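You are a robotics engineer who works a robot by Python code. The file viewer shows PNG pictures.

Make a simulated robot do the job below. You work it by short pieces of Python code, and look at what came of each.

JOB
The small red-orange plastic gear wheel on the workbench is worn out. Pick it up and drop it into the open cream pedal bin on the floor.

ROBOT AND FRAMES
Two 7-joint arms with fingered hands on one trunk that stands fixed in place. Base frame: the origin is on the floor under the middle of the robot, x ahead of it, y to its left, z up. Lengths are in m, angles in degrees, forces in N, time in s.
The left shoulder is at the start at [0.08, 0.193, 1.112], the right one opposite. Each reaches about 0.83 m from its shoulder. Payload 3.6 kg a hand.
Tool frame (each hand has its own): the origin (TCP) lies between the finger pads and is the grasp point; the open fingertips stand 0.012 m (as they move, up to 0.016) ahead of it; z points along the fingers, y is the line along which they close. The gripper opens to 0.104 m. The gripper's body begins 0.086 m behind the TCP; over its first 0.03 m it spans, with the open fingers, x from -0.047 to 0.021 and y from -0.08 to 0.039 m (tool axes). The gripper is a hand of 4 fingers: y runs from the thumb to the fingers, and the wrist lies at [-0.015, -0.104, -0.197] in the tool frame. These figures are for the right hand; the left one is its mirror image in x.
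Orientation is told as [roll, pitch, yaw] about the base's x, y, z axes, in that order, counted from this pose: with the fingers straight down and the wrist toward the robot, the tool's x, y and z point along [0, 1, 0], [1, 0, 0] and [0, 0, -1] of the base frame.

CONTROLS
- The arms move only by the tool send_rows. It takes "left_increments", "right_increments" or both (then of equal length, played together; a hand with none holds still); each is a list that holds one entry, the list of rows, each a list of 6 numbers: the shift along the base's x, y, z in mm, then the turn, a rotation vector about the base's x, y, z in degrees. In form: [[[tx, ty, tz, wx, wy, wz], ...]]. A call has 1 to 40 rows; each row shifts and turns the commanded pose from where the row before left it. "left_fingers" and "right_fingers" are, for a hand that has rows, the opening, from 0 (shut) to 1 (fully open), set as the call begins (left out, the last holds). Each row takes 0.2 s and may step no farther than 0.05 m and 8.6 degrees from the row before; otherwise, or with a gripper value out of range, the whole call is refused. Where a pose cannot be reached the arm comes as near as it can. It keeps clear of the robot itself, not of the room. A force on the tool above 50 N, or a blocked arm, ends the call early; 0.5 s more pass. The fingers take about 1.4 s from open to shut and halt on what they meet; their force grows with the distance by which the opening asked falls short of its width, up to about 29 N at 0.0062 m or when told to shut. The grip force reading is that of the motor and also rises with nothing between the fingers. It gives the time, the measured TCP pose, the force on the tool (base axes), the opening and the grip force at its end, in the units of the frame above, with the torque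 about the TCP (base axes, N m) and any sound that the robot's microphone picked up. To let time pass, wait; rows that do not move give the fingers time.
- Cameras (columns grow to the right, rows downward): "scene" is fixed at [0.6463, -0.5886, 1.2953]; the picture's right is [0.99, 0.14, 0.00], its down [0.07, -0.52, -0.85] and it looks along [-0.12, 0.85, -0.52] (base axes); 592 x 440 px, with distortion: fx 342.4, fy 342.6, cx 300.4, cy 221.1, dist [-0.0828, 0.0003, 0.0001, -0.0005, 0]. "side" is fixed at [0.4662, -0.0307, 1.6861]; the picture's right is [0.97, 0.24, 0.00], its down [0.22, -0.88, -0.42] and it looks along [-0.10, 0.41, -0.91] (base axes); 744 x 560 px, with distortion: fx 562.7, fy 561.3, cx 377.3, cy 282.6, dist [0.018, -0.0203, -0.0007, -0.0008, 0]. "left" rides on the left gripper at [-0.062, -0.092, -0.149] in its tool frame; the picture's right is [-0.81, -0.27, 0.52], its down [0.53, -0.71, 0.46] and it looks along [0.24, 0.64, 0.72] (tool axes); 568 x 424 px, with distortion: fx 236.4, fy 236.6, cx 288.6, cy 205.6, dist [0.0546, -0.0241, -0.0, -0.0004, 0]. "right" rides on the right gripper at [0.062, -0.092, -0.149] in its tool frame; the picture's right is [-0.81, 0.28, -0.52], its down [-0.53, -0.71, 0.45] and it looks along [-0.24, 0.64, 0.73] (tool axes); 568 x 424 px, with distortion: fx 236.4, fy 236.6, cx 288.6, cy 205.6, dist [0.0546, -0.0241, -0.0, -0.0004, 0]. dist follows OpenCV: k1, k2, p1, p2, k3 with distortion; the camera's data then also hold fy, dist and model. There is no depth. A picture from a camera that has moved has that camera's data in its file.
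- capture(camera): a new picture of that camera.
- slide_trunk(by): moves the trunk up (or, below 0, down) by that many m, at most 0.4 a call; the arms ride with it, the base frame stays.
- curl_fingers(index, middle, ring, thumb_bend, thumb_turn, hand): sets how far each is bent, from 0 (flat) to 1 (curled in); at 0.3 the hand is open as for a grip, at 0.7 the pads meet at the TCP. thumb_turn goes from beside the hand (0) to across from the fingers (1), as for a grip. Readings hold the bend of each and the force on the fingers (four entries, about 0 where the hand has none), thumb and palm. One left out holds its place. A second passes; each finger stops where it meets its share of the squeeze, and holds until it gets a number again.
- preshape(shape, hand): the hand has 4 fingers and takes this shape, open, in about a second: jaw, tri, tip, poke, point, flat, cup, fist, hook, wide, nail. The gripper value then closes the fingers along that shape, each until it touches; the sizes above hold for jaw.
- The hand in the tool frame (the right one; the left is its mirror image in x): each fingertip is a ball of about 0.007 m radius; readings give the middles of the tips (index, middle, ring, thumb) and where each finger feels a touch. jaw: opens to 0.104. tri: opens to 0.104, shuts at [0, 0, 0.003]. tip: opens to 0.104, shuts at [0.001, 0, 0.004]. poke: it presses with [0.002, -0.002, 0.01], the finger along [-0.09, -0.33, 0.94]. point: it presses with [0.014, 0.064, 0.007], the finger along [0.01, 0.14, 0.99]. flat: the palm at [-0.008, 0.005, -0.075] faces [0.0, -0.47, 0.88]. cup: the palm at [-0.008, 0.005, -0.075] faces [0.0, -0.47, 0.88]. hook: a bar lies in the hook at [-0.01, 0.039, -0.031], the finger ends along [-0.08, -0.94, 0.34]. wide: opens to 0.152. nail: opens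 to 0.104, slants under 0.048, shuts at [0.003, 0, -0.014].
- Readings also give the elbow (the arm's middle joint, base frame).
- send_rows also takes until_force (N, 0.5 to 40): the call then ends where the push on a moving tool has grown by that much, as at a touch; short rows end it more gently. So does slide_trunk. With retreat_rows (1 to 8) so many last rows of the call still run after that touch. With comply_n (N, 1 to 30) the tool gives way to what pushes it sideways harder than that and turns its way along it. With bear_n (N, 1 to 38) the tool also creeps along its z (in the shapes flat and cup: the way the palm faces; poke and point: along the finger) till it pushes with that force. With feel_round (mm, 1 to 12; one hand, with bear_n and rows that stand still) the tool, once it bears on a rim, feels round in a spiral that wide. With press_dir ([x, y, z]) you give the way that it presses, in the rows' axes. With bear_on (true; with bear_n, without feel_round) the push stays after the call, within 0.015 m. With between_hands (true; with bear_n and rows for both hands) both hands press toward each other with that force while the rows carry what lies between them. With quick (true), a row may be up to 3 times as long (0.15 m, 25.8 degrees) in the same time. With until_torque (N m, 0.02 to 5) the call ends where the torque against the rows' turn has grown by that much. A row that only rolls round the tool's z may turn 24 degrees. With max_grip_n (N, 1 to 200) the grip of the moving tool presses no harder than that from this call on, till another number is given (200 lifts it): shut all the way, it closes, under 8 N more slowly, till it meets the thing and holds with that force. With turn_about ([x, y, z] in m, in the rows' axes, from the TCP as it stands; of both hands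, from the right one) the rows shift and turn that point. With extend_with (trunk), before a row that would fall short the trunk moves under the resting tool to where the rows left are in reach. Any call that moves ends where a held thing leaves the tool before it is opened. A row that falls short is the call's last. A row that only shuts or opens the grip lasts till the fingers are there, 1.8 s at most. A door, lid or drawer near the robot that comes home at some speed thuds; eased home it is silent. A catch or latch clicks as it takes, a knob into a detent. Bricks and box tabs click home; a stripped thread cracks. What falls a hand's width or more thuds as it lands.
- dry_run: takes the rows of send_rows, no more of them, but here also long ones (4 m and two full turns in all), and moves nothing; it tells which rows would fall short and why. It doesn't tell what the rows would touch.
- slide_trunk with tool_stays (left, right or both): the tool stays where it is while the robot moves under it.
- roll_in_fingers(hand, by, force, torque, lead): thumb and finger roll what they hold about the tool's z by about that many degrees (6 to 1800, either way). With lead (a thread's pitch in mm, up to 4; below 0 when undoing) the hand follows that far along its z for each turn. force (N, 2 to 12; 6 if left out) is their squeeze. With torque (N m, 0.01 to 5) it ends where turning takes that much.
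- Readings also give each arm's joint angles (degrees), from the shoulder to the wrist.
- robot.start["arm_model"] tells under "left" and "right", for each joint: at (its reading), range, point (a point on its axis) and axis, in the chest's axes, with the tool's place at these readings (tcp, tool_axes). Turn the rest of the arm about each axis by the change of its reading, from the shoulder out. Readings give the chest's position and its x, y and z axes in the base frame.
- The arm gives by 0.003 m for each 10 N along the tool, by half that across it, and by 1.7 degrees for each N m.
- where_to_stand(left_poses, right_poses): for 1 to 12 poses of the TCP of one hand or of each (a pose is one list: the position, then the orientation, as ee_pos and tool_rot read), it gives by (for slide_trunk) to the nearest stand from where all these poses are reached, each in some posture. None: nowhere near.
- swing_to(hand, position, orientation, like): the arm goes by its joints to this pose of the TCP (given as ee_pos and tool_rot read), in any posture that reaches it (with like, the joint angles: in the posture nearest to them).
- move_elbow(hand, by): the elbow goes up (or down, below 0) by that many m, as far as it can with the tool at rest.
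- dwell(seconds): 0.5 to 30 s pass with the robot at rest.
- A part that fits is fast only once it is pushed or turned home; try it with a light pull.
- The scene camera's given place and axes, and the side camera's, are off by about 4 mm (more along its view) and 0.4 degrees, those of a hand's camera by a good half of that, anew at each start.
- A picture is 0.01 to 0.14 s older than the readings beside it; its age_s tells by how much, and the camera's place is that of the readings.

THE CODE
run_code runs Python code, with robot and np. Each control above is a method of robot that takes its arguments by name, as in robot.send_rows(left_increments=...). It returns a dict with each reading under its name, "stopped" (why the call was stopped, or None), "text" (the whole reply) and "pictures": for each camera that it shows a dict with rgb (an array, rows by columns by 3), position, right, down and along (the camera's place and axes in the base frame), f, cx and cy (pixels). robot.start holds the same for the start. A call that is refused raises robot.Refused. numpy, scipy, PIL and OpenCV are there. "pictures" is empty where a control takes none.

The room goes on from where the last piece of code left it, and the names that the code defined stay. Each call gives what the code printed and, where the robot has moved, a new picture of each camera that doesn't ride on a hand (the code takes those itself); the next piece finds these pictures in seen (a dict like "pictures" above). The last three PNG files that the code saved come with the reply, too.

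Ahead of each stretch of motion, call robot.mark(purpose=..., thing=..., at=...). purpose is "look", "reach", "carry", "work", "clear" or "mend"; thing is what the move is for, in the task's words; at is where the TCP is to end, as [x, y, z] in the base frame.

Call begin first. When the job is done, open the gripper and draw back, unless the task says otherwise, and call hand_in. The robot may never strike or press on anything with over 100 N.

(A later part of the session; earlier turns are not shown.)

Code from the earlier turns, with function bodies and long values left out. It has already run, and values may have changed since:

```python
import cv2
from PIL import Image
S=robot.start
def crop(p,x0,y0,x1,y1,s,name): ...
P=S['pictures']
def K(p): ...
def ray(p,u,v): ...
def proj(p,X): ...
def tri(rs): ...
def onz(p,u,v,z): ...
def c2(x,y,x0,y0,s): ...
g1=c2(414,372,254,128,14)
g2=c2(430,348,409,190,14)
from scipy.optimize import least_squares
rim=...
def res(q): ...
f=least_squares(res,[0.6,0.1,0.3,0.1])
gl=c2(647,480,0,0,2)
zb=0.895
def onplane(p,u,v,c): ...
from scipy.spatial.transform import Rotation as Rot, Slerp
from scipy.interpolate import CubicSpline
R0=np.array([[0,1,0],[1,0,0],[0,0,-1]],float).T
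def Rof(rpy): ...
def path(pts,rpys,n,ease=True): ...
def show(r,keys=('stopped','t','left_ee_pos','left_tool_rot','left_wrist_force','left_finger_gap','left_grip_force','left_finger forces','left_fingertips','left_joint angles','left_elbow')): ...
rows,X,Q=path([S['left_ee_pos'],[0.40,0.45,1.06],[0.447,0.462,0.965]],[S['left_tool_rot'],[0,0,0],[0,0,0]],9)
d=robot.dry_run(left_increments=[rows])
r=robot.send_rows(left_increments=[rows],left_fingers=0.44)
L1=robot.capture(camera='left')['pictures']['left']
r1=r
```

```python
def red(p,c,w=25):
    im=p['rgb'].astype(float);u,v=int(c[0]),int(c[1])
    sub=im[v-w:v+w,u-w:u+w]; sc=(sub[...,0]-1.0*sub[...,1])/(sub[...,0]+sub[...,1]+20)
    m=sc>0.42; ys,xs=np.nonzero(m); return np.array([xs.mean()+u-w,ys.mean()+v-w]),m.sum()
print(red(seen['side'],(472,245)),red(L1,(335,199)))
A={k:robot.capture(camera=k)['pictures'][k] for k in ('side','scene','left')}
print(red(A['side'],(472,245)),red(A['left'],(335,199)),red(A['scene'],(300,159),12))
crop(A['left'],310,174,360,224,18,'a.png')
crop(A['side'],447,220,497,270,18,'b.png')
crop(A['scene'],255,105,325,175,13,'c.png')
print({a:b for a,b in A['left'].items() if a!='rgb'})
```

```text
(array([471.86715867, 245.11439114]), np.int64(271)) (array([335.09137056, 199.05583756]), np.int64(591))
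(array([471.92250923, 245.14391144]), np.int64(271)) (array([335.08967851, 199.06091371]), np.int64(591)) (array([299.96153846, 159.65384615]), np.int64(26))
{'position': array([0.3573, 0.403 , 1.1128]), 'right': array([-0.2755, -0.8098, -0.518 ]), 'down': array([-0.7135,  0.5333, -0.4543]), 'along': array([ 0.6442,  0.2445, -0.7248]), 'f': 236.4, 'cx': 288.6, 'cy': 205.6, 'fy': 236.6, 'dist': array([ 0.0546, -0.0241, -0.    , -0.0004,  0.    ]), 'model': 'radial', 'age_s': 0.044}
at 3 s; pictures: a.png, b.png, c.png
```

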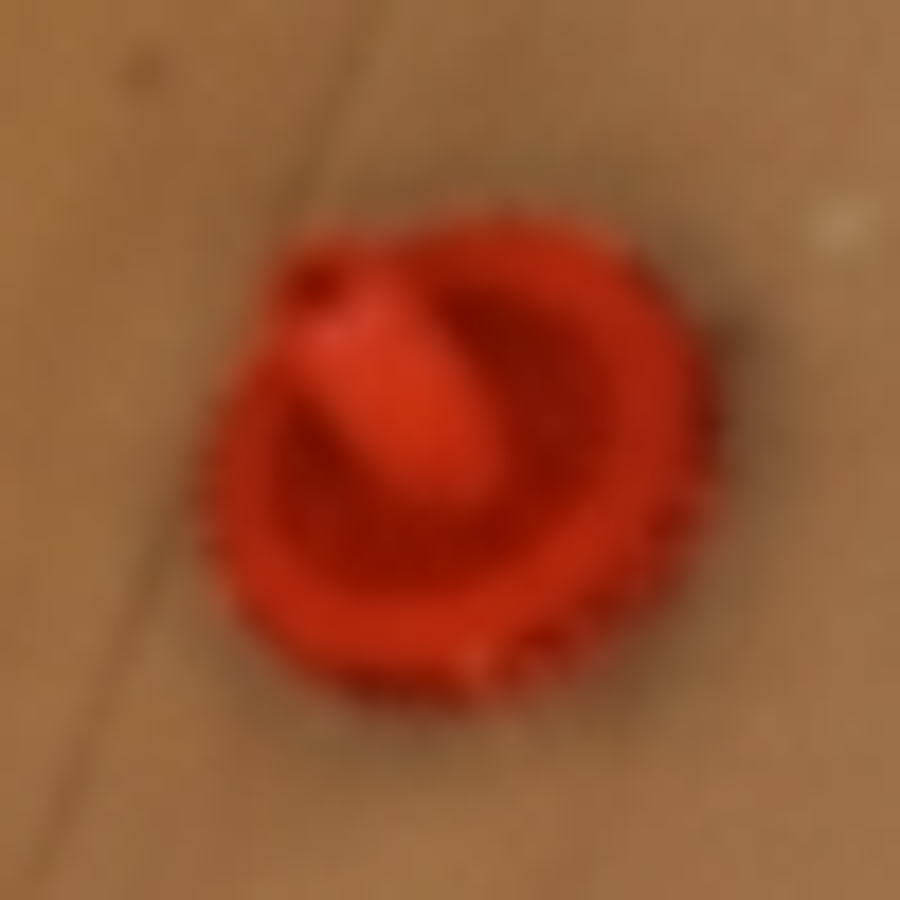

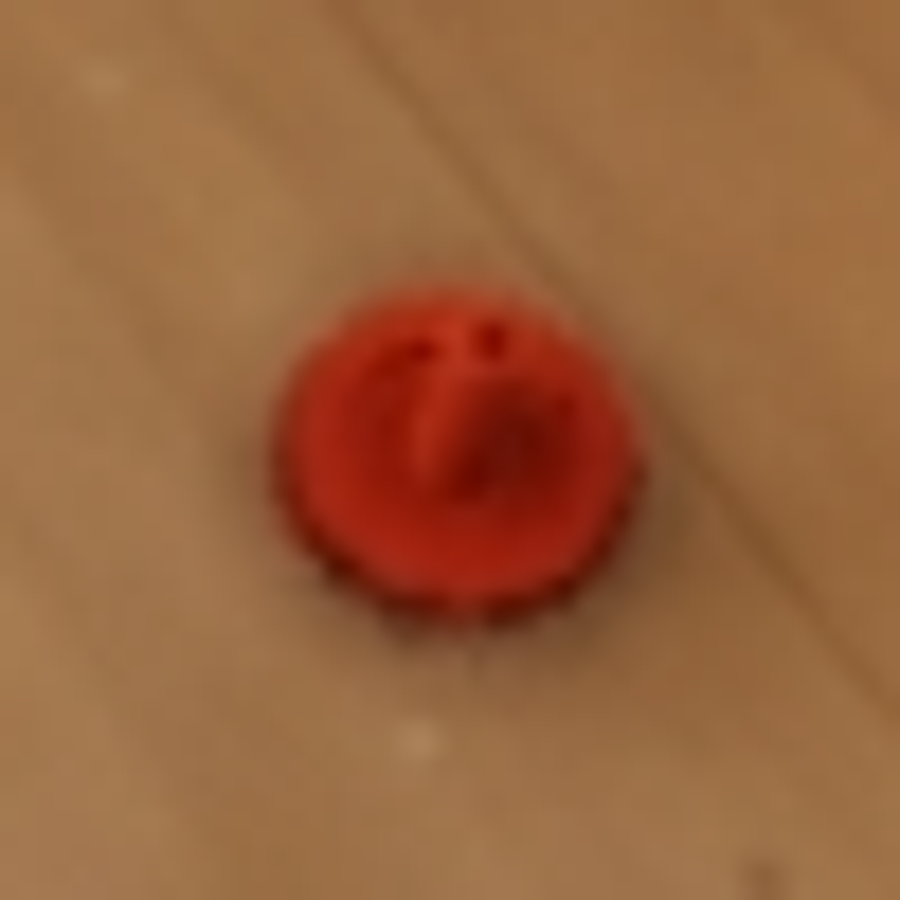

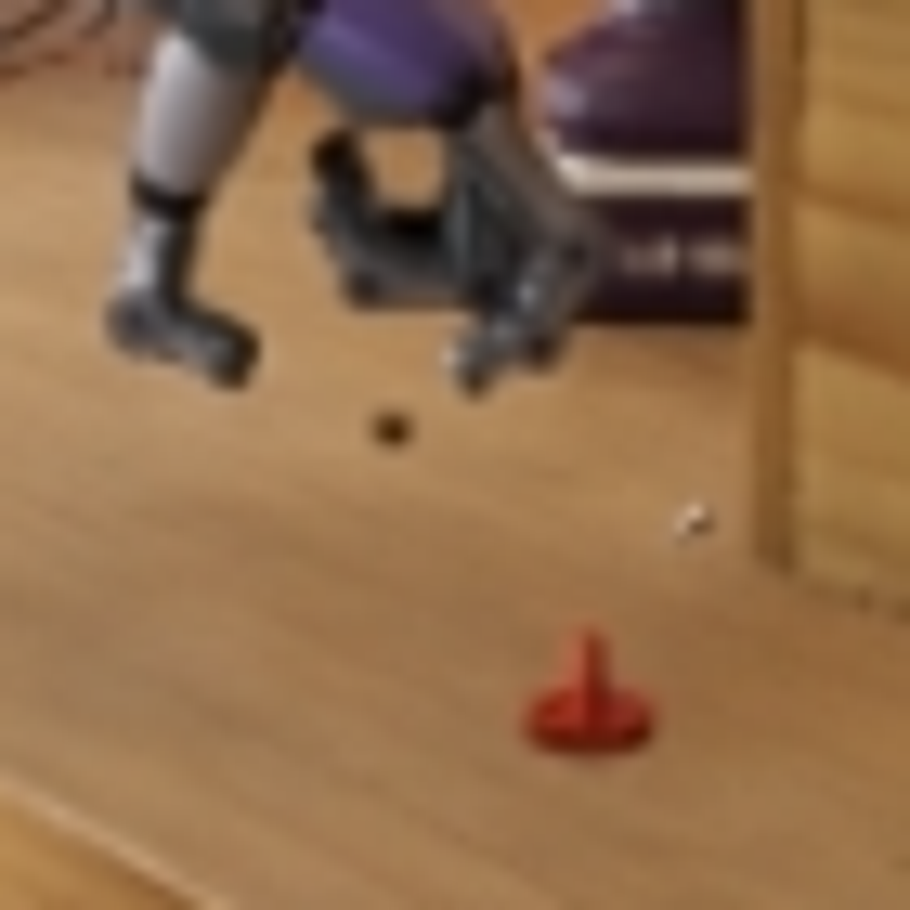

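```python
L0=P['left'];L1=A['left']
gl=c2(458,455,310,174,18);gs=c2(458,452,447,220,18);gc=c2(590,720,255,105,13)
print('3cam',tri([ray(L1,*gl),ray(A['side'],*gs),ray(A['scene'],*gc)]))
print('L+side',tri([ray(L1,*gl),ray(A['side'],*gs)]),'L+scene',tri([ray(L1,*gl),ray(A['scene'],*gc)]))
print('screw',tri([ray(L0,*c2(462,606,0,0,2)),ray(L1,*c2(288,771,0,0,2))]))
print('knot',tri([ray(L0,*c2(764,320,0,0,2)),ray(L1,*c2(886,202,0,0,2))]))
print('boxcorner',tri([ray(L0,*c2(600,327,0,0,2)),ray(L1,*c2(573,258,0,0,2))]))
# bench-plane height by photo-consistency between the two left views
def warp(p,z,xs,ys):
    G=np.stack([*np.meshgrid(xs,ys),np.full((len(ys),len(xs)),z)],-1)
    uv=proj(p,G.reshape(-1,3)).reshape(len(ys),len(xs),2).astype(np.float32)
    g=cv2.remap(p['rgb'].astype(np.float32).mean(2),uv[...,0],uv[...,1],cv2.INTER_CUBIC)
    g=cv2.GaussianBlur(g,(0,0),1.5)-cv2.GaussianBlur(g,(0,0),6); return g,G
xs=np.arange(0.35,0.8,0.001);ys=np.arange(0.1,0.55,0.001)
for z in np.arange(0.885,0.915,0.002):
    a,G=warp(L0,z,xs,ys);b,_=warp(L1,z,xs,ys)
    s=G[...,0]+G[...,1]; m=(s>0.79)&(s<1.02)&(G[...,1]<0.385)
    print(round(z,3),round(np.corrcoef(a[m],b[m])[0,1],3),end=' | ')
print()
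for z in (0.895,0.9,0.905): print(z,onz(L1,*gl,z),onz(A['side'],*gs,z))
print('dia',np.linalg.norm(onz(L1,*c2(245,610,310,174,18),0.902)-onz(L1,*c2(670,290,310,174,18),0.902)))
tips=np.array(r1['left_fingertips']);T=np.array(r1['left_ee_pos'])+tips@(Rof(r1['left_tool_rot']).as_matrix()@R0).T
print(T); uv=proj(L1,T)
im=cv2.resize(L1['rgb'][170:320,230:380],None,fx=6,fy=6,interpolation=cv2.INTER_CUBIC)
for (u,v),t in zip(uv[[0,3]],T[[0,3]]):
    rr=0.007*236.4/np.dot(t-L1['position'],L1['along'])
    cv2.circle(im,(int((u+.5-230)*6),int((v+.5-170)*6)),int(rr*6),(0,255,0),1)
Image.fromarray(im).save('a.png')
print(proj(A['scene'],T[[0,3]]),c2(478,362,255,105,13),c2(230,358,255,105,13))
```

```text
3cam (array([0.50848343, 0.41990921, 0.90357941]), [0.0049, 0.001, 0.0055])
L+side (array([0.50910812, 0.4195157 , 0.90894389]), [0.0016, 0.0016]) L+scene (array([0.50854569, 0.41922357, 0.9033693 ]), [0.0052, 0.0052])
screw (array([0.43679368, 0.71535922, 0.90379527]), [0.0007, 0.0007])
knot (array([0.55571952, 0.27562493, 0.89562767]), [0.0009, 0.0009])
boxcorner (array([0.72151717, 0.43786589, 0.87611192]), [0.0016, 0.0016])
0.885 0.042 | 0.887 0.061 | 0.889 0.078 | 0.891 0.099 | 0.893 0.117 | 0.895 0.132 | 0.897 0.146 | 0.899 0.157 | 0.901 0.162 | 0.903 0.167 | 0.905 0.172 | 0.907 0.175 | 0.909 0.174 | 0.911 0.168 | 0.913 0.162 | 0.915 0.151 | 
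0.895 [0.52092023 0.42193621 0.895     ] [0.50901792 0.42601141 0.895     ]
0.9 [0.51716402 0.4215015  0.9       ] [0.5087473  0.42312485 0.9       ]
0.905 [0.51340782 0.42106678 0.905     ] [0.50847668 0.42023829 0.905     ]
dia 0.03179329651600468
[[0.47879838 0.46334921 0.9768    ]
 [0.44541676 0.47390749 1.0108    ]
 [0.44284295 0.48891201 1.0186    ]
 [0.4188976  0.46295376 0.9778    ]]
[[293.75315044 131.39979915]
 [275.10432787 130.40014712]] (291.2692307692308, 132.34615384615384) (272.1923076923077, 132.03846153846155)
at 3 s; pictures: a.png
```

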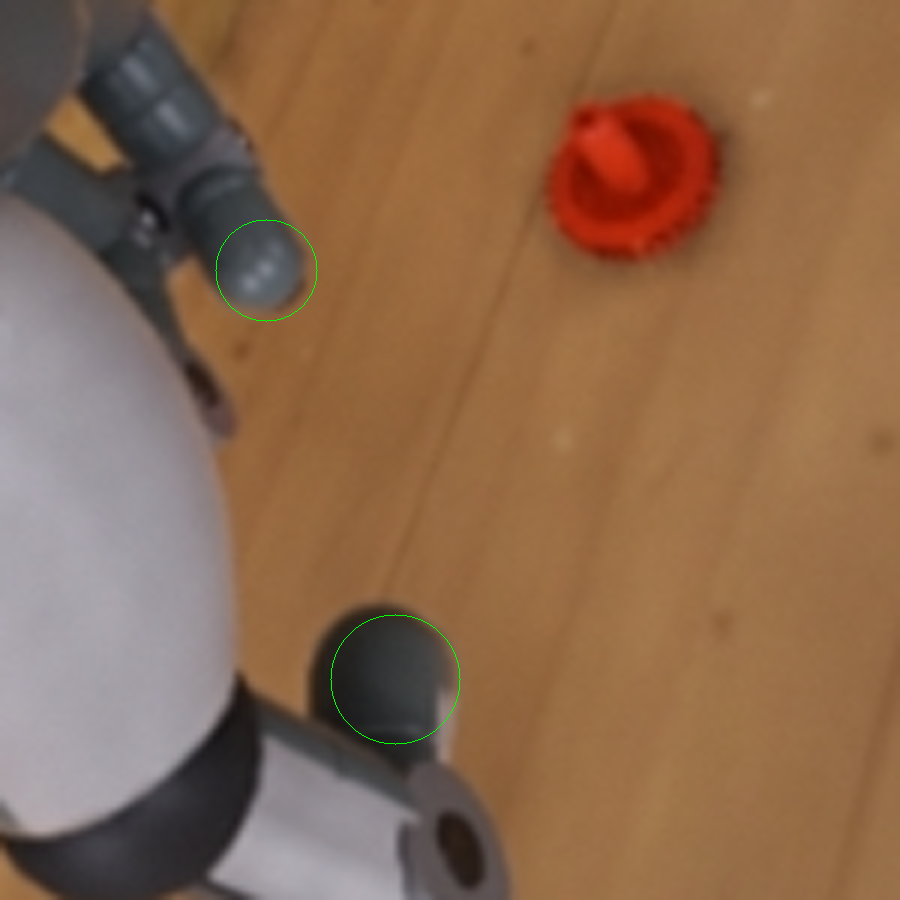

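```python
glc=(gl[0]+1.5,gl[1]+0.7);gcc=(gc[0]+2.7,gc[1]-1.3)
print(tri([ray(L1,*glc),ray(A['scene'],*gcc)]))
print(tri([ray(L1,*glc),ray(A['scene'],*gcc),ray(A['side'],*gs)]))
for z in (0.9,0.903,0.906): print(onz(L1,*glc,z))
print('box bottom',onz(L1,*c2(573,258,0,0,2),0.9),onz(L1,*c2(535,360,0,0,2),0.9))
print(proj(A['side'],T[[0,3]]))
crop(A['side'],395,150,505,260,8,'a.png')
```

```text
(array([0.51269733, 0.420258  , 0.90387508]), [0.0003, 0.0003])
(array([0.51101235, 0.42036811, 0.90442261]), [0.0008, 0.0019, 0.0025])
[0.51526121 0.42047762 0.9       ]
[0.51303431 0.42023123 0.903     ]
[0.51080742 0.41998483 0.906     ]
box bottom [0.68414878 0.43294757 0.9       ] [0.61095994 0.49105284 0.9       ]
[[464.63483743 192.92709556]
 [425.48561991 184.77393134]]
at 3 s; pictures: a.png
```

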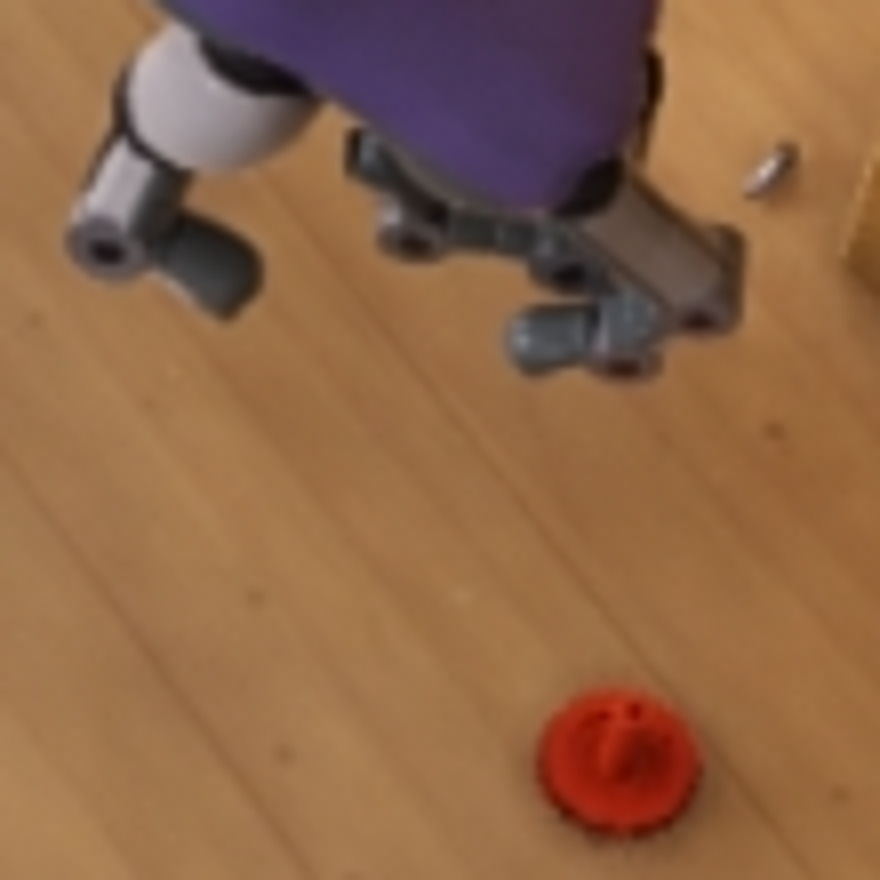

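```python
robot.mark(purpose='reach',thing='red-orange gear wheel',at=[0.5133,0.4214,0.894])
p0=np.array(r1['left_ee_pos']);p3=np.array([0.5133,0.4214,0.904])
def bez(ctrl,n,ramp=2.0):
    from scipy.special import comb
    c=np.array(ctrl,float);k=len(c)-1;u=np.linspace(0,1,600)
    B=sum(comb(k,i)*(u**i*(1-u)**(k-i))[:,None]*c[i] for i in range(k+1))
    s=np.r_[0,np.cumsum(np.linalg.norm(np.diff(B[:,:3],axis=0),axis=1))]
    w=np.minimum(1,np.minimum(np.arange(1,n+1),np.arange(n,0,-1))/ramp)
    t=np.r_[0,np.cumsum(w)]/w.sum()*s[-1]
    X=np.stack([np.interp(t,s,B[:,j]) for j in range(c.shape[1])],1)
    Q=[Rof(x[3:] if len(x)==6 else [0,0,0]) for x in X]
    rows=[list(map(float,np.r_[(X[i+1,:3]-X[i,:3])*1000,np.degrees((Q[i+1]*Q[i].inv()).as_rotvec())])) for i in range(n)]
    return rows,X
rows,X=bez([p0,[0.495,0.434,0.955],[0.5133,0.4214,0.945],p3],7); print(np.round(X,3))
r=robot.send_rows(left_increments=[rows]); show(r); r2=r
L2=robot.capture(camera='left')['pictures']['left']
def tipsw(r): return np.array(r['left_ee_pos'])+np.array(r['left_fingertips'])@(Rof(r['left_tool_rot']).as_matrix()@R0).T
T=tipsw(r);print(T[[0,3]],T[[0,3]].mean(0))
crop(L2,230,170,380,320,6,'a.png')
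```

```text
[[0.45  0.464 0.963]
 [0.457 0.459 0.962]
 [0.472 0.449 0.958]
 [0.487 0.44  0.953]
 [0.5   0.431 0.945]
 [0.509 0.424 0.931]
 [0.513 0.422 0.913]
 [0.513 0.421 0.904]]
stopped None
t 5.1
left_ee_pos [0.5105, 0.4203, 0.9074]
left_tool_rot [0.0, 0.1, -0.1]
left_wrist_force [0.1, 0.2, 0.3]
left_finger_gap 0.0449
left_grip_force 0.0
left_finger forces [0.0, 0.0, 0.0, 0.0, 0.1, 0.0]
left_fingertips [[-0.0009, 0.0291, -0.0134], [0.0096, -0.0043, -0.0474], [0.0246, -0.0069, -0.0552], [-0.0014, -0.0308, -0.0144]]
left_joint angles [-30.6, 93.2, 60.0, 106.3, 76.3, -52.6, 24.3]
left_elbow [0.1231, 0.5028, 1.121]
[[0.53962173 0.41934917 0.92074919]
 [0.47972278 0.41895371 0.92185373]] [0.50967226 0.41915144 0.92130146]
at 5 s; pictures: scene, side, a.png
```

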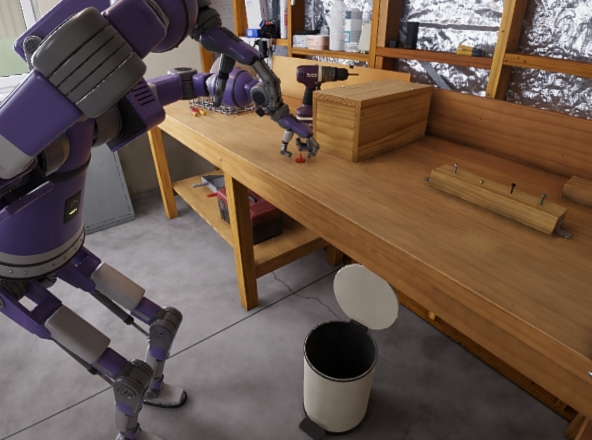

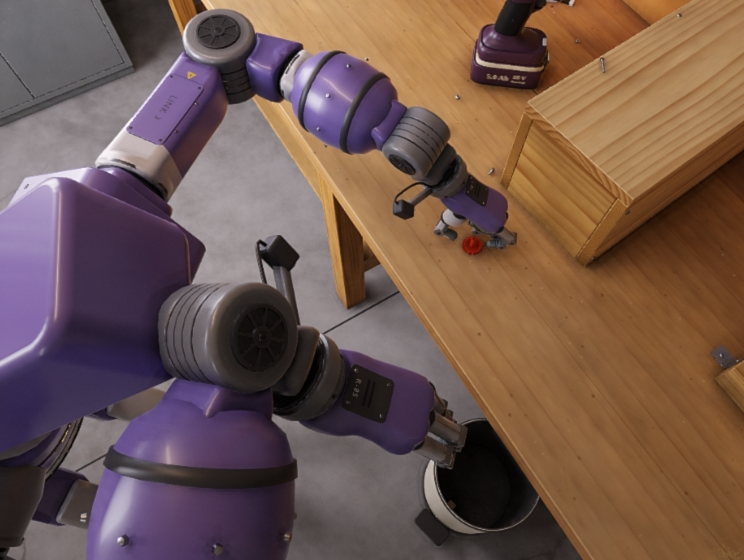

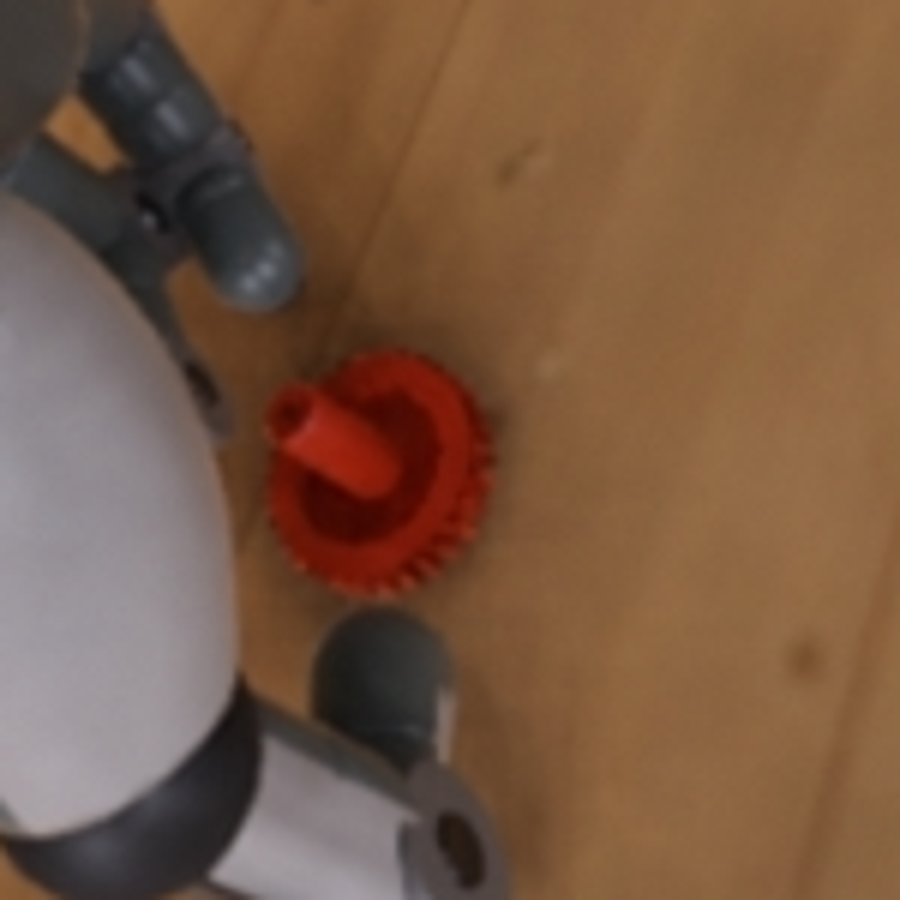

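```python
g2l=c2(382,473,230,170,6); g2c=(g2l[0]+1.5,g2l[1]+0.7)
print(tri([ray(L1,*glc),ray(L2,*g2c)]),tri([ray(L1,*gl),ray(L2,*g2l)]))
print(tri([ray(L1,*glc),ray(L2,*g2c),ray(A['scene'],*gcc)]))
t1=c2(322,287,310,174,18);t2=c2(291,410,230,170,6)
print('top',tri([ray(L1,t1[0]+1.5,t1[1]+.7),ray(L2,t2[0]+1.5,t2[1]+.7)]))
for z in (0.9,0.903,0.906): print(onz(L2,*g2c,z))
crop(seen['scene'],265,125,335,180,13,'a.png')
```

```text
(array([0.51252837, 0.42017938, 0.90371124]), [0.0, 0.0]) (array([0.51363328, 0.42104565, 0.90435584]), [0.0002, 0.0002])
(array([0.51264208, 0.42023037, 0.90383047]), [0.0002, 0.0002, 0.0003])
top (array([0.51362777, 0.42053856, 0.92358596]), [0.0006, 0.0006])
[0.51483876 0.42163891 0.9       ]
[0.51298785 0.4204671  0.903     ]
[0.51113694 0.41929529 0.906     ]
at 5 s; pictures: a.png
```

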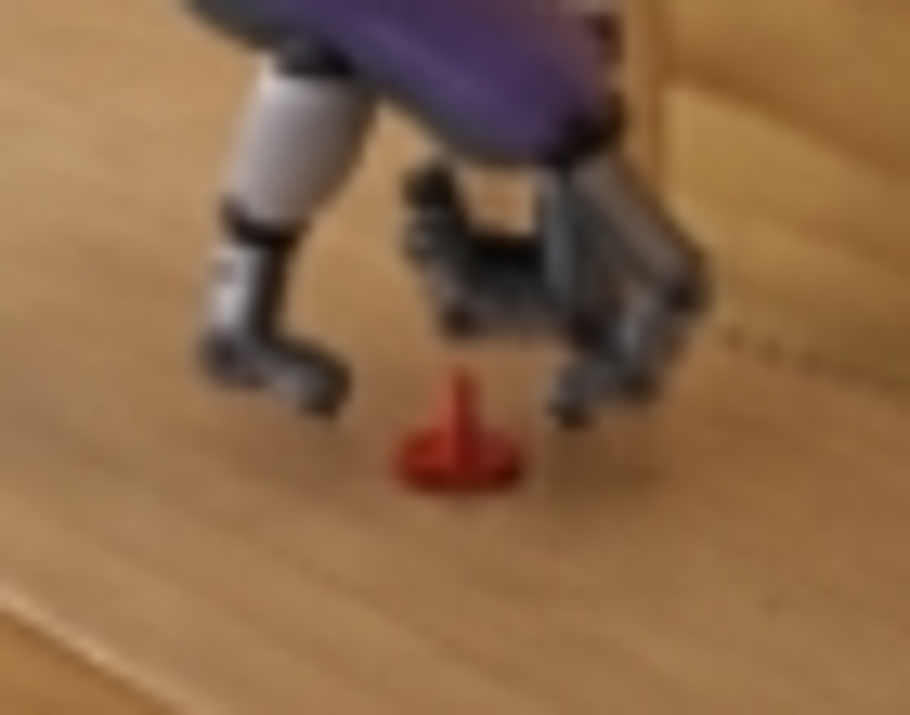

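```python
r=robot.send_rows(left_increments=[[[2.5,1.8,-5,0,0,0],[0.6,0.5,-4,0,0,0],[0,0,-3,0,0,0],[0,0,-2,0,0,0],[0,0,-2,0,0,0],[0,0,-2,0,0,0]]],until_force=3); show(r)
T=tipsw(r);mid=T[[0,3]].mean(0);print(mid)
L3=robot.capture(camera='left')['pictures']['left']; crop(L3,230,170,380,320,6,'a.png')
c,n=red(L3,(282,245),30); print(c,n,proj(L3,[0.5127,0.4203,0.906]))
ok=np.hypot(mid[0]-0.5127,mid[1]-0.421)<0.003 and mid[2]<0.911 and np.linalg.norm(c+[1.5,.7]-proj(L3,[0.5127,0.4203,0.906])[0])<5
print(ok)
if ok:
    r=robot.send_rows(left_increments=[[[0,0,0,0,0,0]]],left_fingers=0,max_grip_n=5,bear_n=3); print(r['text'])
    L4=robot.capture(camera='left')['pictures']['left']; crop(L4,230,170,380,320,6,'b.png')
```

```text
stopped stopped in row 5 (left hand): the force on the tool changed by as much as was asked; the commanded pose now lies on the row's line, as far along as the tool got
t 6.7
left_ee_pos [0.5136, 0.4231, 0.894]
left_tool_rot [0.0, 0.0, -0.1]
left_wrist_force [0.6, -0.5, 0.4]
left_finger_gap 0.0449
left_grip_force 0.0
left_finger forces [0.4, 0.0, 0.1, 0.0, 0.2, 0.1]
left_fingertips [[-0.0009, 0.0291, -0.0134], [0.0096, -0.0043, -0.0474], [0.0246, -0.0069, -0.0552], [-0.0014, -0.0308, -0.0144]]
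left_joint angles [-31.7, 93.9, 58.4, 105.4, 75.6, -49.9, 24.8]
left_elbow [0.1289, 0.5013, 1.1188]
[0.51274799 0.42195149 0.9079    ]
[286.15272448 244.68534152] 1303 [[286.01409795 245.00249813]]
True
t: 8.6
left_ee_pos: [0.5125, 0.4223, 0.8926]
left_tool_rot: [0.0, -0.1, -0.1]
left_wrist_force: [-1.5, 1.0, 4.1]
left_wrist_torque: [-0.01, -0.01, -0.03]
left_finger_gap: 0.0271
left_grip_force: 5.4
left_shape: nail
left_bend: [0.73, 0.95, 0.97, 0.47, 1.0]
left_finger forces: [5.9, 0.0, 0.0, 0.2, 6.8, 0.0]
left_fingertips: [[-0.0021, 0.0152, -0.0139], [0.0093, -0.0035, -0.0506], [0.0252, -0.0069, -0.0593], [-0.0023, -0.0256, -0.0156]]
left_touch: [[-0.0031, 0.012, -0.0112], -, -, [-0.002, -0.0207, -0.0108]]
left_joint angles: [-31.8, 93.9, 58.3, 105.5, 75.4, -49.6, 25.0]
left_elbow: [0.1289, 0.5013, 1.1188]
right_ee_pos: [0.4519, 0.0777, 1.1519]
right_tool_rot: [-0.1, -0.2, 0.0]
right_wrist_force: [0.1, 0.3, 0.1]
right_wrist_torque: [0.01, 0.0, 0.0]
right_finger_gap: 0.1034
right_grip_force: 0.0
right_shape: jaw
right_bend: [0.3, 0.3, 0.3, 0.3, 0.97]
right_finger forces: [0.0, 0.0, 0.1, 0.1, 0.1, 0.0]
right_fingertips: [[0.0059, 0.0579, 0.0028], [-0.0105, 0.0593, 0.0037], [-0.0286, 0.0587, 0.0002], [0.0003, -0.0593, 0.0022]]
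right_joint angles: [148.4, 8.9, -73.1, 97.9, -98.6, 106.3, -93.9]
right_elbow: [0.3578, -0.2129, 1.2565]
left joints allow a turn about the tool's z of: [160.0, -170.0]
trunk travel left (down, up): [-0.344, 0.192]
chest position: [0.0613, -0.0006, 1.1222]
chest axes: [[0.8488, 0.0001, -0.5287], [0.0, 1.0, 0.0001], [0.5287, -0.0001, 0.8488]]
at 9 s; pictures: scene, side, a.png, b.png
```

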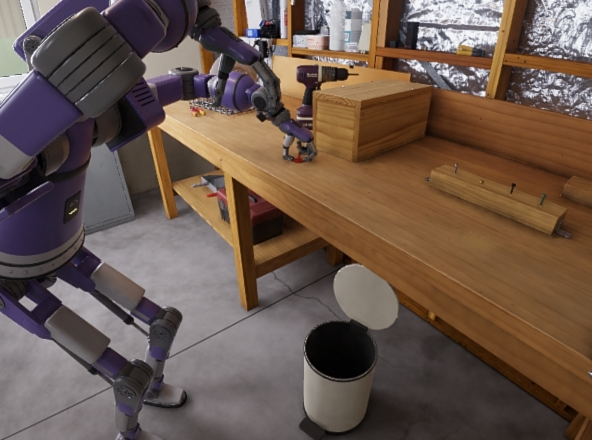

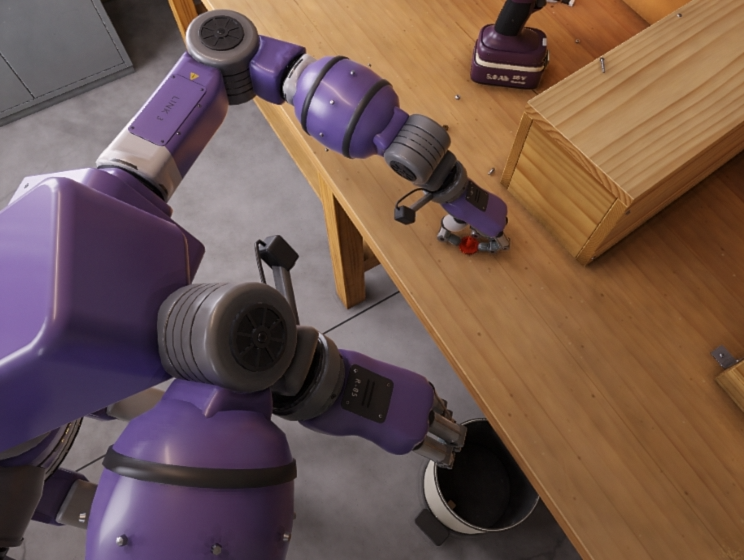

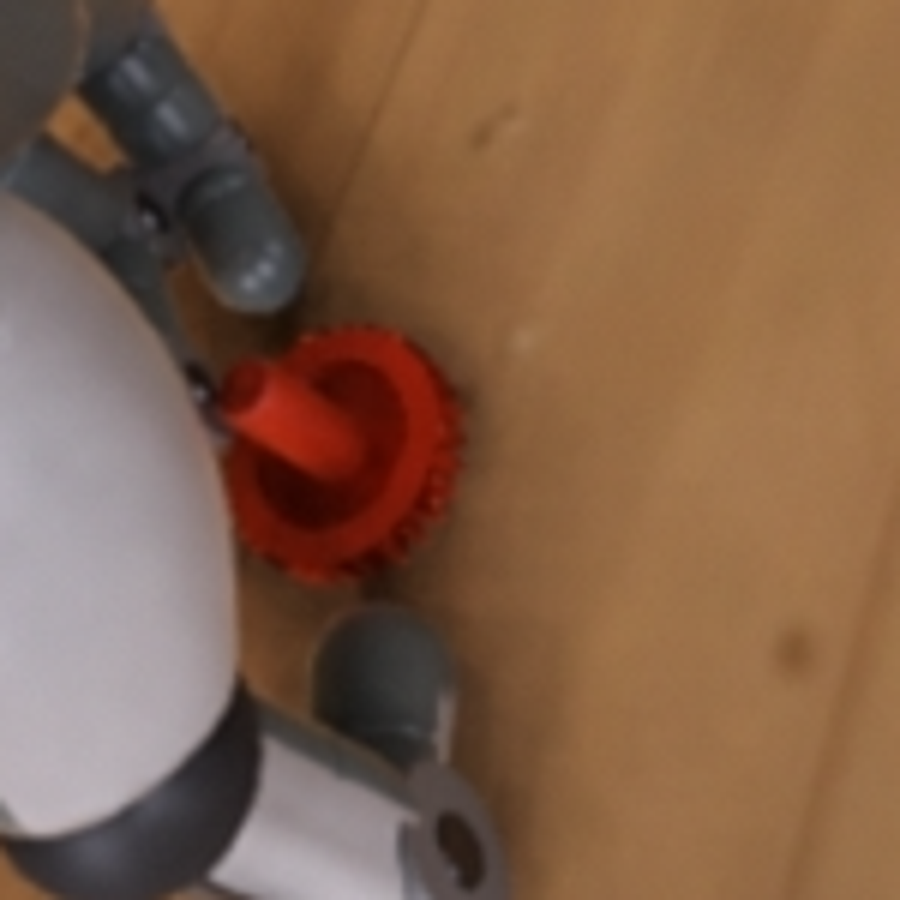

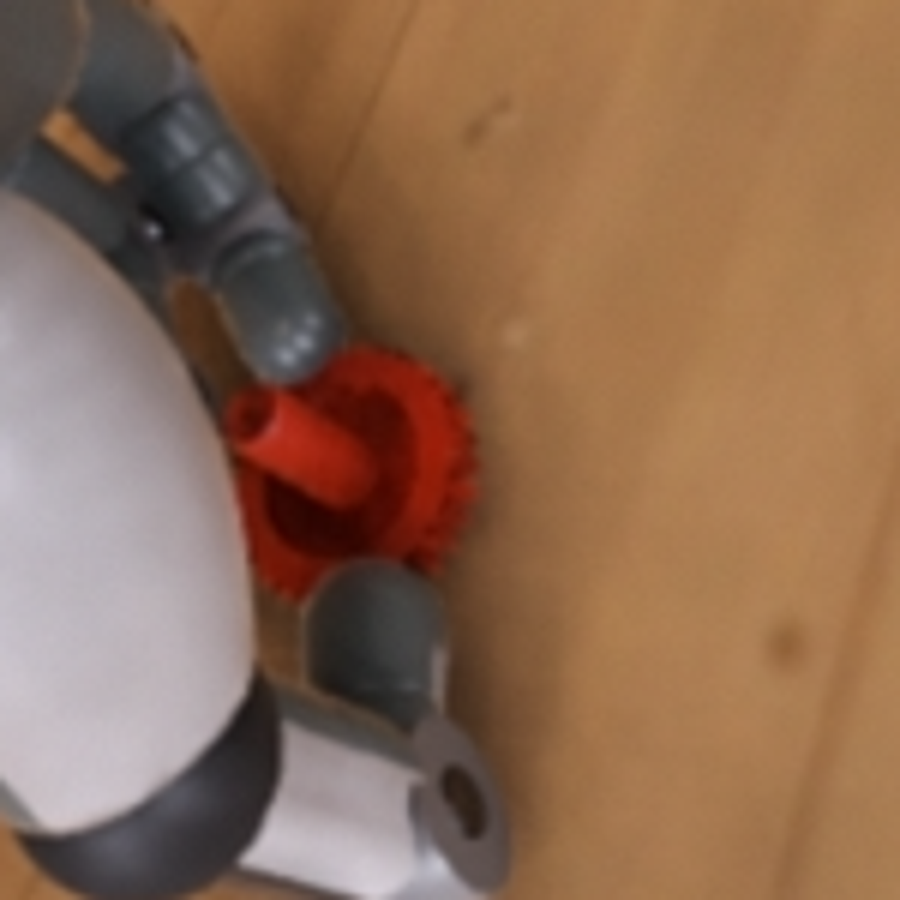

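```python
r4=r
AM=S['arm_model']['left']
def fk(q,cp,ca,am=AM):
    C=np.array(ca).T
    R=np.eye(3);t=np.zeros(3);pts=[];axs=[]
    for i in range(7):
        p=np.array(am['point'][i]);a=np.array(am['axis'][i]);a=a/np.linalg.norm(a)
        pts.append(R@p+t);axs.append(R@a)
        Ri=Rot.from_rotvec(a*np.radians(q[i]-am['at'][i])).as_matrix()
        t=R@(p-Ri@p)+t;R=R@Ri
    tcp=R@np.array(am['tcp'])+t;TA=R@np.array(am['tool_axes']).T
    return C@tcp+cp,C@TA,np.array(pts)@C.T+cp,np.array(axs)@C.T
cp=np.array(r4['chest position']);ca=r4['chest axes']
x,Rm,pts,axs=fk(r4['left_joint angles'],cp,ca);print(x,np.round(pts,3),r4['left_elbow'])
def ik(q,x,Q,cp,ca,W=np.ones(7)):
    q=np.array(q,float);Rt=Q.as_matrix()@R0
    for _ in range(30):
        p,Rm,pts,axs=fk(q,cp,ca)
        e=np.r_[x-p,Rot.from_matrix(Rt@Rm.T).as_rotvec()]
        if np.linalg.norm(e)<1e-4:break
        J=np.r_[np.cross(axs,p-pts).T,axs.T]
        Wi=np.diag(1/W)
        q+=np.degrees(Wi@J.T@np.linalg.solve(J@Wi@J.T+1e-5*np.eye(6),e))*0.7
    return q,pts,np.linalg.norm(e)
def sim(q,X,cp,ca,pr=True):
    for x in X:
        q,pts,e=ik(q,x[:3],Rof(x[3:] if len(x)==6 else [0,0,0]),cp,ca)
        n=lambda p:(0.75-p[0]-p[1])/2**.5
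        if pr: print(np.round(x,2),'q',np.round(q).astype(int),'elb',np.round(pts[3],2),'n %.3f'%n(pts[3]),'wr',np.round(pts[5],2),'n %.3f'%n(pts[5]),'e %.3f'%e)
    return q
Xh=np.linspace(S['left_ee_pos'],r1['left_ee_pos'],10)
q=sim(S['left_joint angles'],Xh,cp,ca,False);print(q,r1['left_joint angles'])
q=sim(r1['left_joint angles'],np.linspace(r1['left_ee_pos'],r4['left_ee_pos'],10),cp,ca,False);print(q,r4['left_joint angles'])
p=np.array(r4['left_ee_pos'])+[0,0,0.024]
for endp in ([0.40,0.18,0.94,0,0,-30],[0.40,0.18,0.94,0,0,0],[0.42,0.16,0.88,0,-15,-30]):
    rows,X=bez([[*p,0,0,0],[p[0],p[1],0.98,0,0,0],[0.44,0.27,0.98,0,endp[4]/2,endp[5]*.8],endp],10)
    q=sim(r4['left_joint angles'],X,cp,ca)
    print(robot.dry_run(left_increments=[[[0,0,24,0,0,0]]+rows])['text'])
```

```text
[0.5117059  0.4211055  0.89267627] [[0.078 0.124 1.112]
 [0.078 0.192 1.112]
 [0.084 0.285 1.115]
 [0.126 0.502 1.118]
 [0.222 0.499 1.109]
 [0.407 0.436 1.09 ]
 [0.44  0.436 1.046]] [0.1289, 0.5013, 1.1188]
[-28.16258118  81.12249284  73.02418339 109.28750516  82.75446908
 -67.06748917  11.72475034] [-24.7, 80.6, 70.3, 109.8, 82.3, -68.0, 11.7]
[-33.14020904  94.03434857  59.70169119 105.10149844  75.61983472
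 -49.74625941  24.6744509 ] [-31.8, 93.9, 58.3, 105.5, 75.4, -49.6, 25.0]
[0.51 0.42 0.92 0.   0.   0.  ] q [-29  94  60 105  78 -54  23] elb [0.13 0.5  1.12] n 0.087 wr [0.41 0.44 1.11] n -0.067 e 0.000
[ 0.51  0.42  0.93  0.    0.   -0.55] q [-28  94  62 106  79 -56  23] elb [0.12 0.5  1.12] n 0.087 wr [0.41 0.43 1.13] n -0.065 e 0.000
[ 0.5   0.4   0.95  0.    0.   -3.91] q [-26  93  63 110  81 -60  22] elb [0.12 0.5  1.12] n 0.089 wr [0.4  0.42 1.15] n -0.047 e 0.000
[ 0.49  0.37  0.96  0.    0.   -8.01] q [-24  92  65 115  82 -62  22] elb [0.12 0.5  1.12] n 0.091 wr [0.39 0.4  1.16] n -0.024 e 0.000
[  0.47   0.34   0.97   0.     0.   -12.12] q [-24  92  65 120  82 -63  22] elb [0.12 0.5  1.12] n 0.092 wr [0.37 0.38 1.16] n -0.000 e 0.000
[  0.46   0.31   0.97   0.     0.   -16.08] q [-24  93  65 124  83 -63  24] elb [0.12 0.5  1.12] n 0.091 wr [0.36 0.35 1.16] n 0.023 e 0.000
[  0.45   0.28   0.97   0.     0.   -19.83] q [-24  93  65 129  83 -62  26] elb [0.12 0.5  1.13] n 0.089 wr [0.35 0.33 1.16] n 0.047 e 0.000
[  0.43   0.25   0.96   0.     0.   -23.3 ] q [-24  95  65 133  81 -61  28] elb [0.13 0.5  1.13] n 0.085 wr [0.34 0.31 1.16] n 0.072 e 0.000
[  0.42   0.22   0.95   0.     0.   -26.39] q [-25  97  65 138  79 -60  32] elb [0.14 0.5  1.14] n 0.079 wr [0.33 0.28 1.15] n 0.096 e 0.000
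[  0.41   0.19   0.95   0.     0.   -28.97] q [-26 100  64 141  76 -58  38] elb [0.16 0.49 1.14] n 0.071 wr [0.32 0.26 1.14] n 0.120 e 0.000
[  0.4    0.18   0.94   0.     0.   -30.  ] q [-27 102  63 143  73 -57  41] elb [0.16 0.49 1.15] n 0.067 wr [0.32 0.25 1.14] n 0.133 e 0.000
every row is in reach
left fingertips at the last pose, as now bent (base frame): [[0.413, 0.17, 0.953], [0.402, 0.19, 0.99], [0.407, 0.205, 0.998], [0.377, 0.192, 0.954]]
[0.51 0.42 0.92 0.   0.   0.  ] q [-29  94  60 105  78 -54  23] elb [0.13 0.5  1.12] n 0.087 wr [0.41 0.44 1.11] n -0.067 e 0.000
[0.51 0.42 0.93 0.   0.   0.  ] q [-28  94  62 106  78 -56  23] elb [0.13 0.5  1.12] n 0.087 wr [0.41 0.43 1.13] n -0.064 e 0.000
[0.5  0.4  0.95 0.   0.   0.  ] q [-26  93  63 111  77 -61  28] elb [0.12 0.5  1.12] n 0.089 wr [0.4  0.41 1.15] n -0.041 e 0.000
[0.49 0.37 0.96 0.   0.   0.  ] q [-24  93  64 117  76 -65  34] elb [0.12 0.5  1.13] n 0.090 wr [0.38 0.38 1.16] n -0.012 e 0.000
[0.47 0.34 0.97 0.   0.   0.  ] q [-24  93  65 123  74 -67  40] elb [0.12 0.5  1.13] n 0.089 wr [0.37 0.35 1.16] n 0.019 e 0.000
[0.46 0.31 0.97 0.   0.   0.  ] q [-23  95  65 129  72 -69  47] elb [0.13 0.5  1.13] n 0.086 wr [0.36 0.33 1.16] n 0.049 e 0.000
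[0.45 0.28 0.97 0.   0.   0.  ] q [-24  97  65 134  70 -71  54] elb [0.14 0.5  1.14] n 0.081 wr [0.34 0.3  1.16] n 0.080 e 0.000
[0.43 0.25 0.96 0.   0.   0.  ] q [-24 100  65 139  68 -73  63] elb [0.15 0.49 1.15] n 0.074 wr [0.33 0.27 1.16] n 0.110 e 0.000
[0.42 0.22 0.95 0.   0.   0.  ] q [-25 104  65 144  65 -74  71] elb [0.17 0.49 1.16] n 0.065 wr [0.31 0.24 1.15] n 0.140 e 0.000
[0.41 0.19 0.95 0.   0.   0.  ] q [-27 110  65 147  63 -76  81] elb [0.2  0.48 1.17] n 0.055 wr [0.3  0.21 1.14] n 0.169 e 0.000
[0.4  0.18 0.94 0.   0.   0.  ] q [-28 113  65 149  61 -77  86] elb [0.21 0.47 1.17] n 0.050 wr [0.3  0.2  1.14] n 0.183 e 0.000
left hand would fall short: row 10, 11 (row 10: joint 4 at its end (1 is at the shoulder); short by 0.03 m and 0.0 degrees; the last pose is in reach with the trunk moved by 0.1 m; with extend_with the robot looks for a place from which the rows are in reach)
left fingertips at the last pose, as now bent (base frame): [[0.417, 0.177, 0.953], [0.397, 0.189, 0.99], [0.393, 0.205, 0.998], [0.375, 0.178, 0.954]]
[0.51 0.42 0.92 0.   0.   0.  ] q [-29  94  60 105  78 -54  23] elb [0.13 0.5  1.12] n 0.087 wr [0.41 0.44 1.11] n -0.067 e 0.000
[ 0.51  0.42  0.93  0.   -0.21 -0.66] q [-28  94  62 106  79 -56  23] elb [0.12 0.5  1.12] n 0.088 wr [0.41 0.43 1.13] n -0.064 e 0.000
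[ 0.5   0.39  0.95  0.   -1.53 -4.52] q [-26  92  64 112  80 -59  22] elb [0.12 0.5  1.12] n 0.093 wr [0.39 0.42 1.15] n -0.040 e 0.000
[ 0.49  0.36  0.96  0.   -3.2  -9.04] q [-25  90  64 118  79 -59  23] elb [0.11 0.5  1.12] n 0.097 wr [0.37 0.39 1.15] n -0.012 e 0.000
[  0.47   0.33   0.96   0.    -4.97 -13.42] q [-25  89  64 124  78 -57  24] elb [0.1  0.5  1.11] n 0.101 wr [0.36 0.37 1.15] n 0.016 e 0.000
[  0.46   0.29   0.95   0.    -6.78 -17.48] q [-26  89  63 130  75 -54  27] elb [0.1  0.5  1.11] n 0.102 wr [0.34 0.35 1.14] n 0.043 e 0.000
[  0.45   0.26   0.94   0.    -8.61 -21.17] q [-27  89  62 135  70 -51  30] elb [0.1  0.5  1.11] n 0.101 wr [0.33 0.32 1.12] n 0.068 e 0.000
[  0.44   0.23   0.93   0.   -10.45 -24.4 ] q [-29  91  59 139  63 -47  36] elb [0.11 0.5  1.11] n 0.096 wr [0.32 0.3  1.1 ] n 0.092 e 0.000
[  0.43   0.2    0.91   0.   -12.29 -27.1 ] q [-33  94  57 143  52 -43  45] elb [0.12 0.5  1.12] n 0.087 wr [0.31 0.28 1.08] n 0.114 e 0.000
[  0.42   0.17   0.89   0.   -14.11 -29.2 ] q [-38  98  54 145  37 -41  57] elb [0.15 0.5  1.12] n 0.074 wr [0.3  0.26 1.06] n 0.135 e 0.000
[  0.42   0.16   0.88   0.   -15.   -30.  ] q [-41 101  54 145  29 -41  64] elb [0.16 0.49 1.12] n 0.067 wr [0.3  0.25 1.04] n 0.145 e 0.000
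left hand would fall short: row 10, 11 (row 10: joint 4 at its end (1 is at the shoulder); short by 0.013 m and 1.0 degrees; the last pose is in reach with the trunk moved by 0.05 m; with extend_with the robot looks for a place from which the rows are in reach)
left fingertips at the last pose, as now bent (base frame): [[0.429, 0.152, 0.896], [0.41, 0.177, 0.927], [0.414, 0.193, 0.934], [0.395, 0.173, 0.887]]
at 9 s; pictures: scene, side
```

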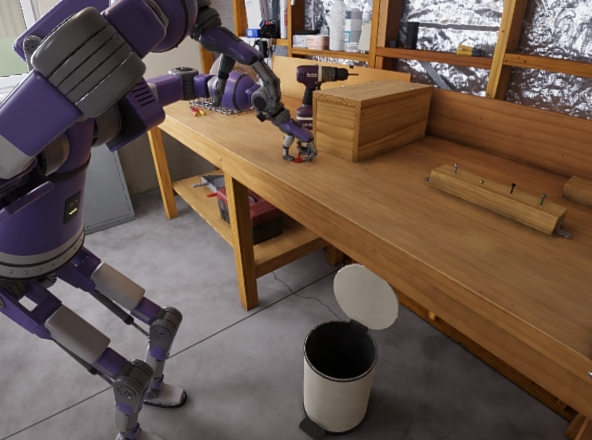

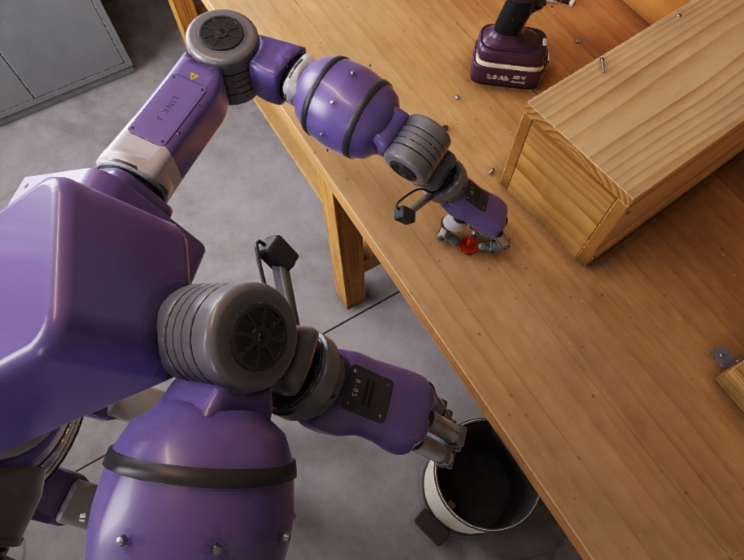

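```python
import time
t0=time.time()
for yaw in (0,-15,-30):
  for pit in (-10,-20,-30):
    print(yaw,pit,[robot.where_to_stand(left_poses=[[0.668,0.162,z,0,pit,yaw]])['text'] for z in (0.42,0.45,0.48,0.52,0.56)])
print(time.time()-t0)
# forward reach boundary for each stand
for z in (0.35,0.45,0.55,0.65):
    print(z,[(round(x,2),robot.where_to_stand(left_poses=[[x,0.19,z,0,-20,0]]).get('by')) for x in np.arange(0.4,1.0,0.05)])
```

```text
0 -10 ['by: -0.3', 'by: -0.3', 'by: -0.2', 'by: -0.2', 'by: -0.2']
0 -20 ['by: -0.3', 'by: -0.3', 'by: -0.2', 'by: -0.2', 'by: -0.2']
0 -30 ['by: -0.3', 'by: -0.3', 'by: -0.2', 'by: -0.2', 'by: -0.2']
-15 -10 ['by: -0.3', 'by: -0.3', 'by: -0.2', 'by: -0.2', 'by: -0.2']
-15 -20 ['by: -0.3', 'by: -0.3', 'by: -0.2', 'by: -0.2', 'by: -0.2']
-15 -30 ['by: -0.3', 'by: -0.3', 'by: -0.2', 'by: -0.2', 'by: -0.2']
-30 -10 ['by: -0.3', 'by: -0.3', 'by: -0.3', 'by: -0.2', 'by: -0.2']
-30 -20 ['by: -0.3', 'by: -0.3', 'by: -0.3', 'by: -0.2', 'by: -0.2']
-30 -30 ['by: -0.3', 'by: -0.3', 'by: -0.3', 'by: -0.2', 'by: -0.2']
5.888956069946289
0.35 [(np.float64(0.4), -0.2), (np.float64(0.45), -0.2), (np.float64(0.5), -0.2), (np.float64(0.55), -0.2), (np.float64(0.6), -0.3), (np.float64(0.65), -0.3), (np.float64(0.7), -0.3), (np.float64(0.75), -0.3), (np.float64(0.8), -0.3), (np.float64(0.85), None), (np.float64(0.9), None), (np.float64(0.95), None)]
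0.45 [(np.float64(0.4), -0.1), (np.float64(0.45), -0.1), (np.float64(0.5), -0.1), (np.float64(0.55), -0.2), (np.float64(0.6), -0.2), (np.float64(0.65), -0.2), (np.float64(0.7), -0.3), (np.float64(0.75), -0.3), (np.float64(0.8), -0.3), (np.float64(0.85), -0.3), (np.float64(0.9), None), (np.float64(0.95), None)]
0.55 [(np.float64(0.4), 0.0), (np.float64(0.45), 0.0), (np.float64(0.5), 0.0), (np.float64(0.55), -0.1), (np.float64(0.6), -0.1), (np.float64(0.65), -0.2), (np.float64(0.7), -0.2), (np.float64(0.75), -0.3), (np.float64(0.8), -0.3), (np.float64(0.85), -0.3), (np.float64(0.9), None), (np.float64(0.95), None)]
0.65 [(np.float64(0.4), 0.0), (np.float64(0.45), 0.0), (np.float64(0.5), 0.0), (np.float64(0.55), 0.0), (np.float64(0.6), 0.0), (np.float64(0.65), -0.1), (np.float64(0.7), -0.2), (np.float64(0.75), -0.2), (np.float64(0.8), -0.3), (np.float64(0.85), -0.3), (np.float64(0.9), None), (np.float64(0.95), None)]
at 9 s; pictures: scene, side
```

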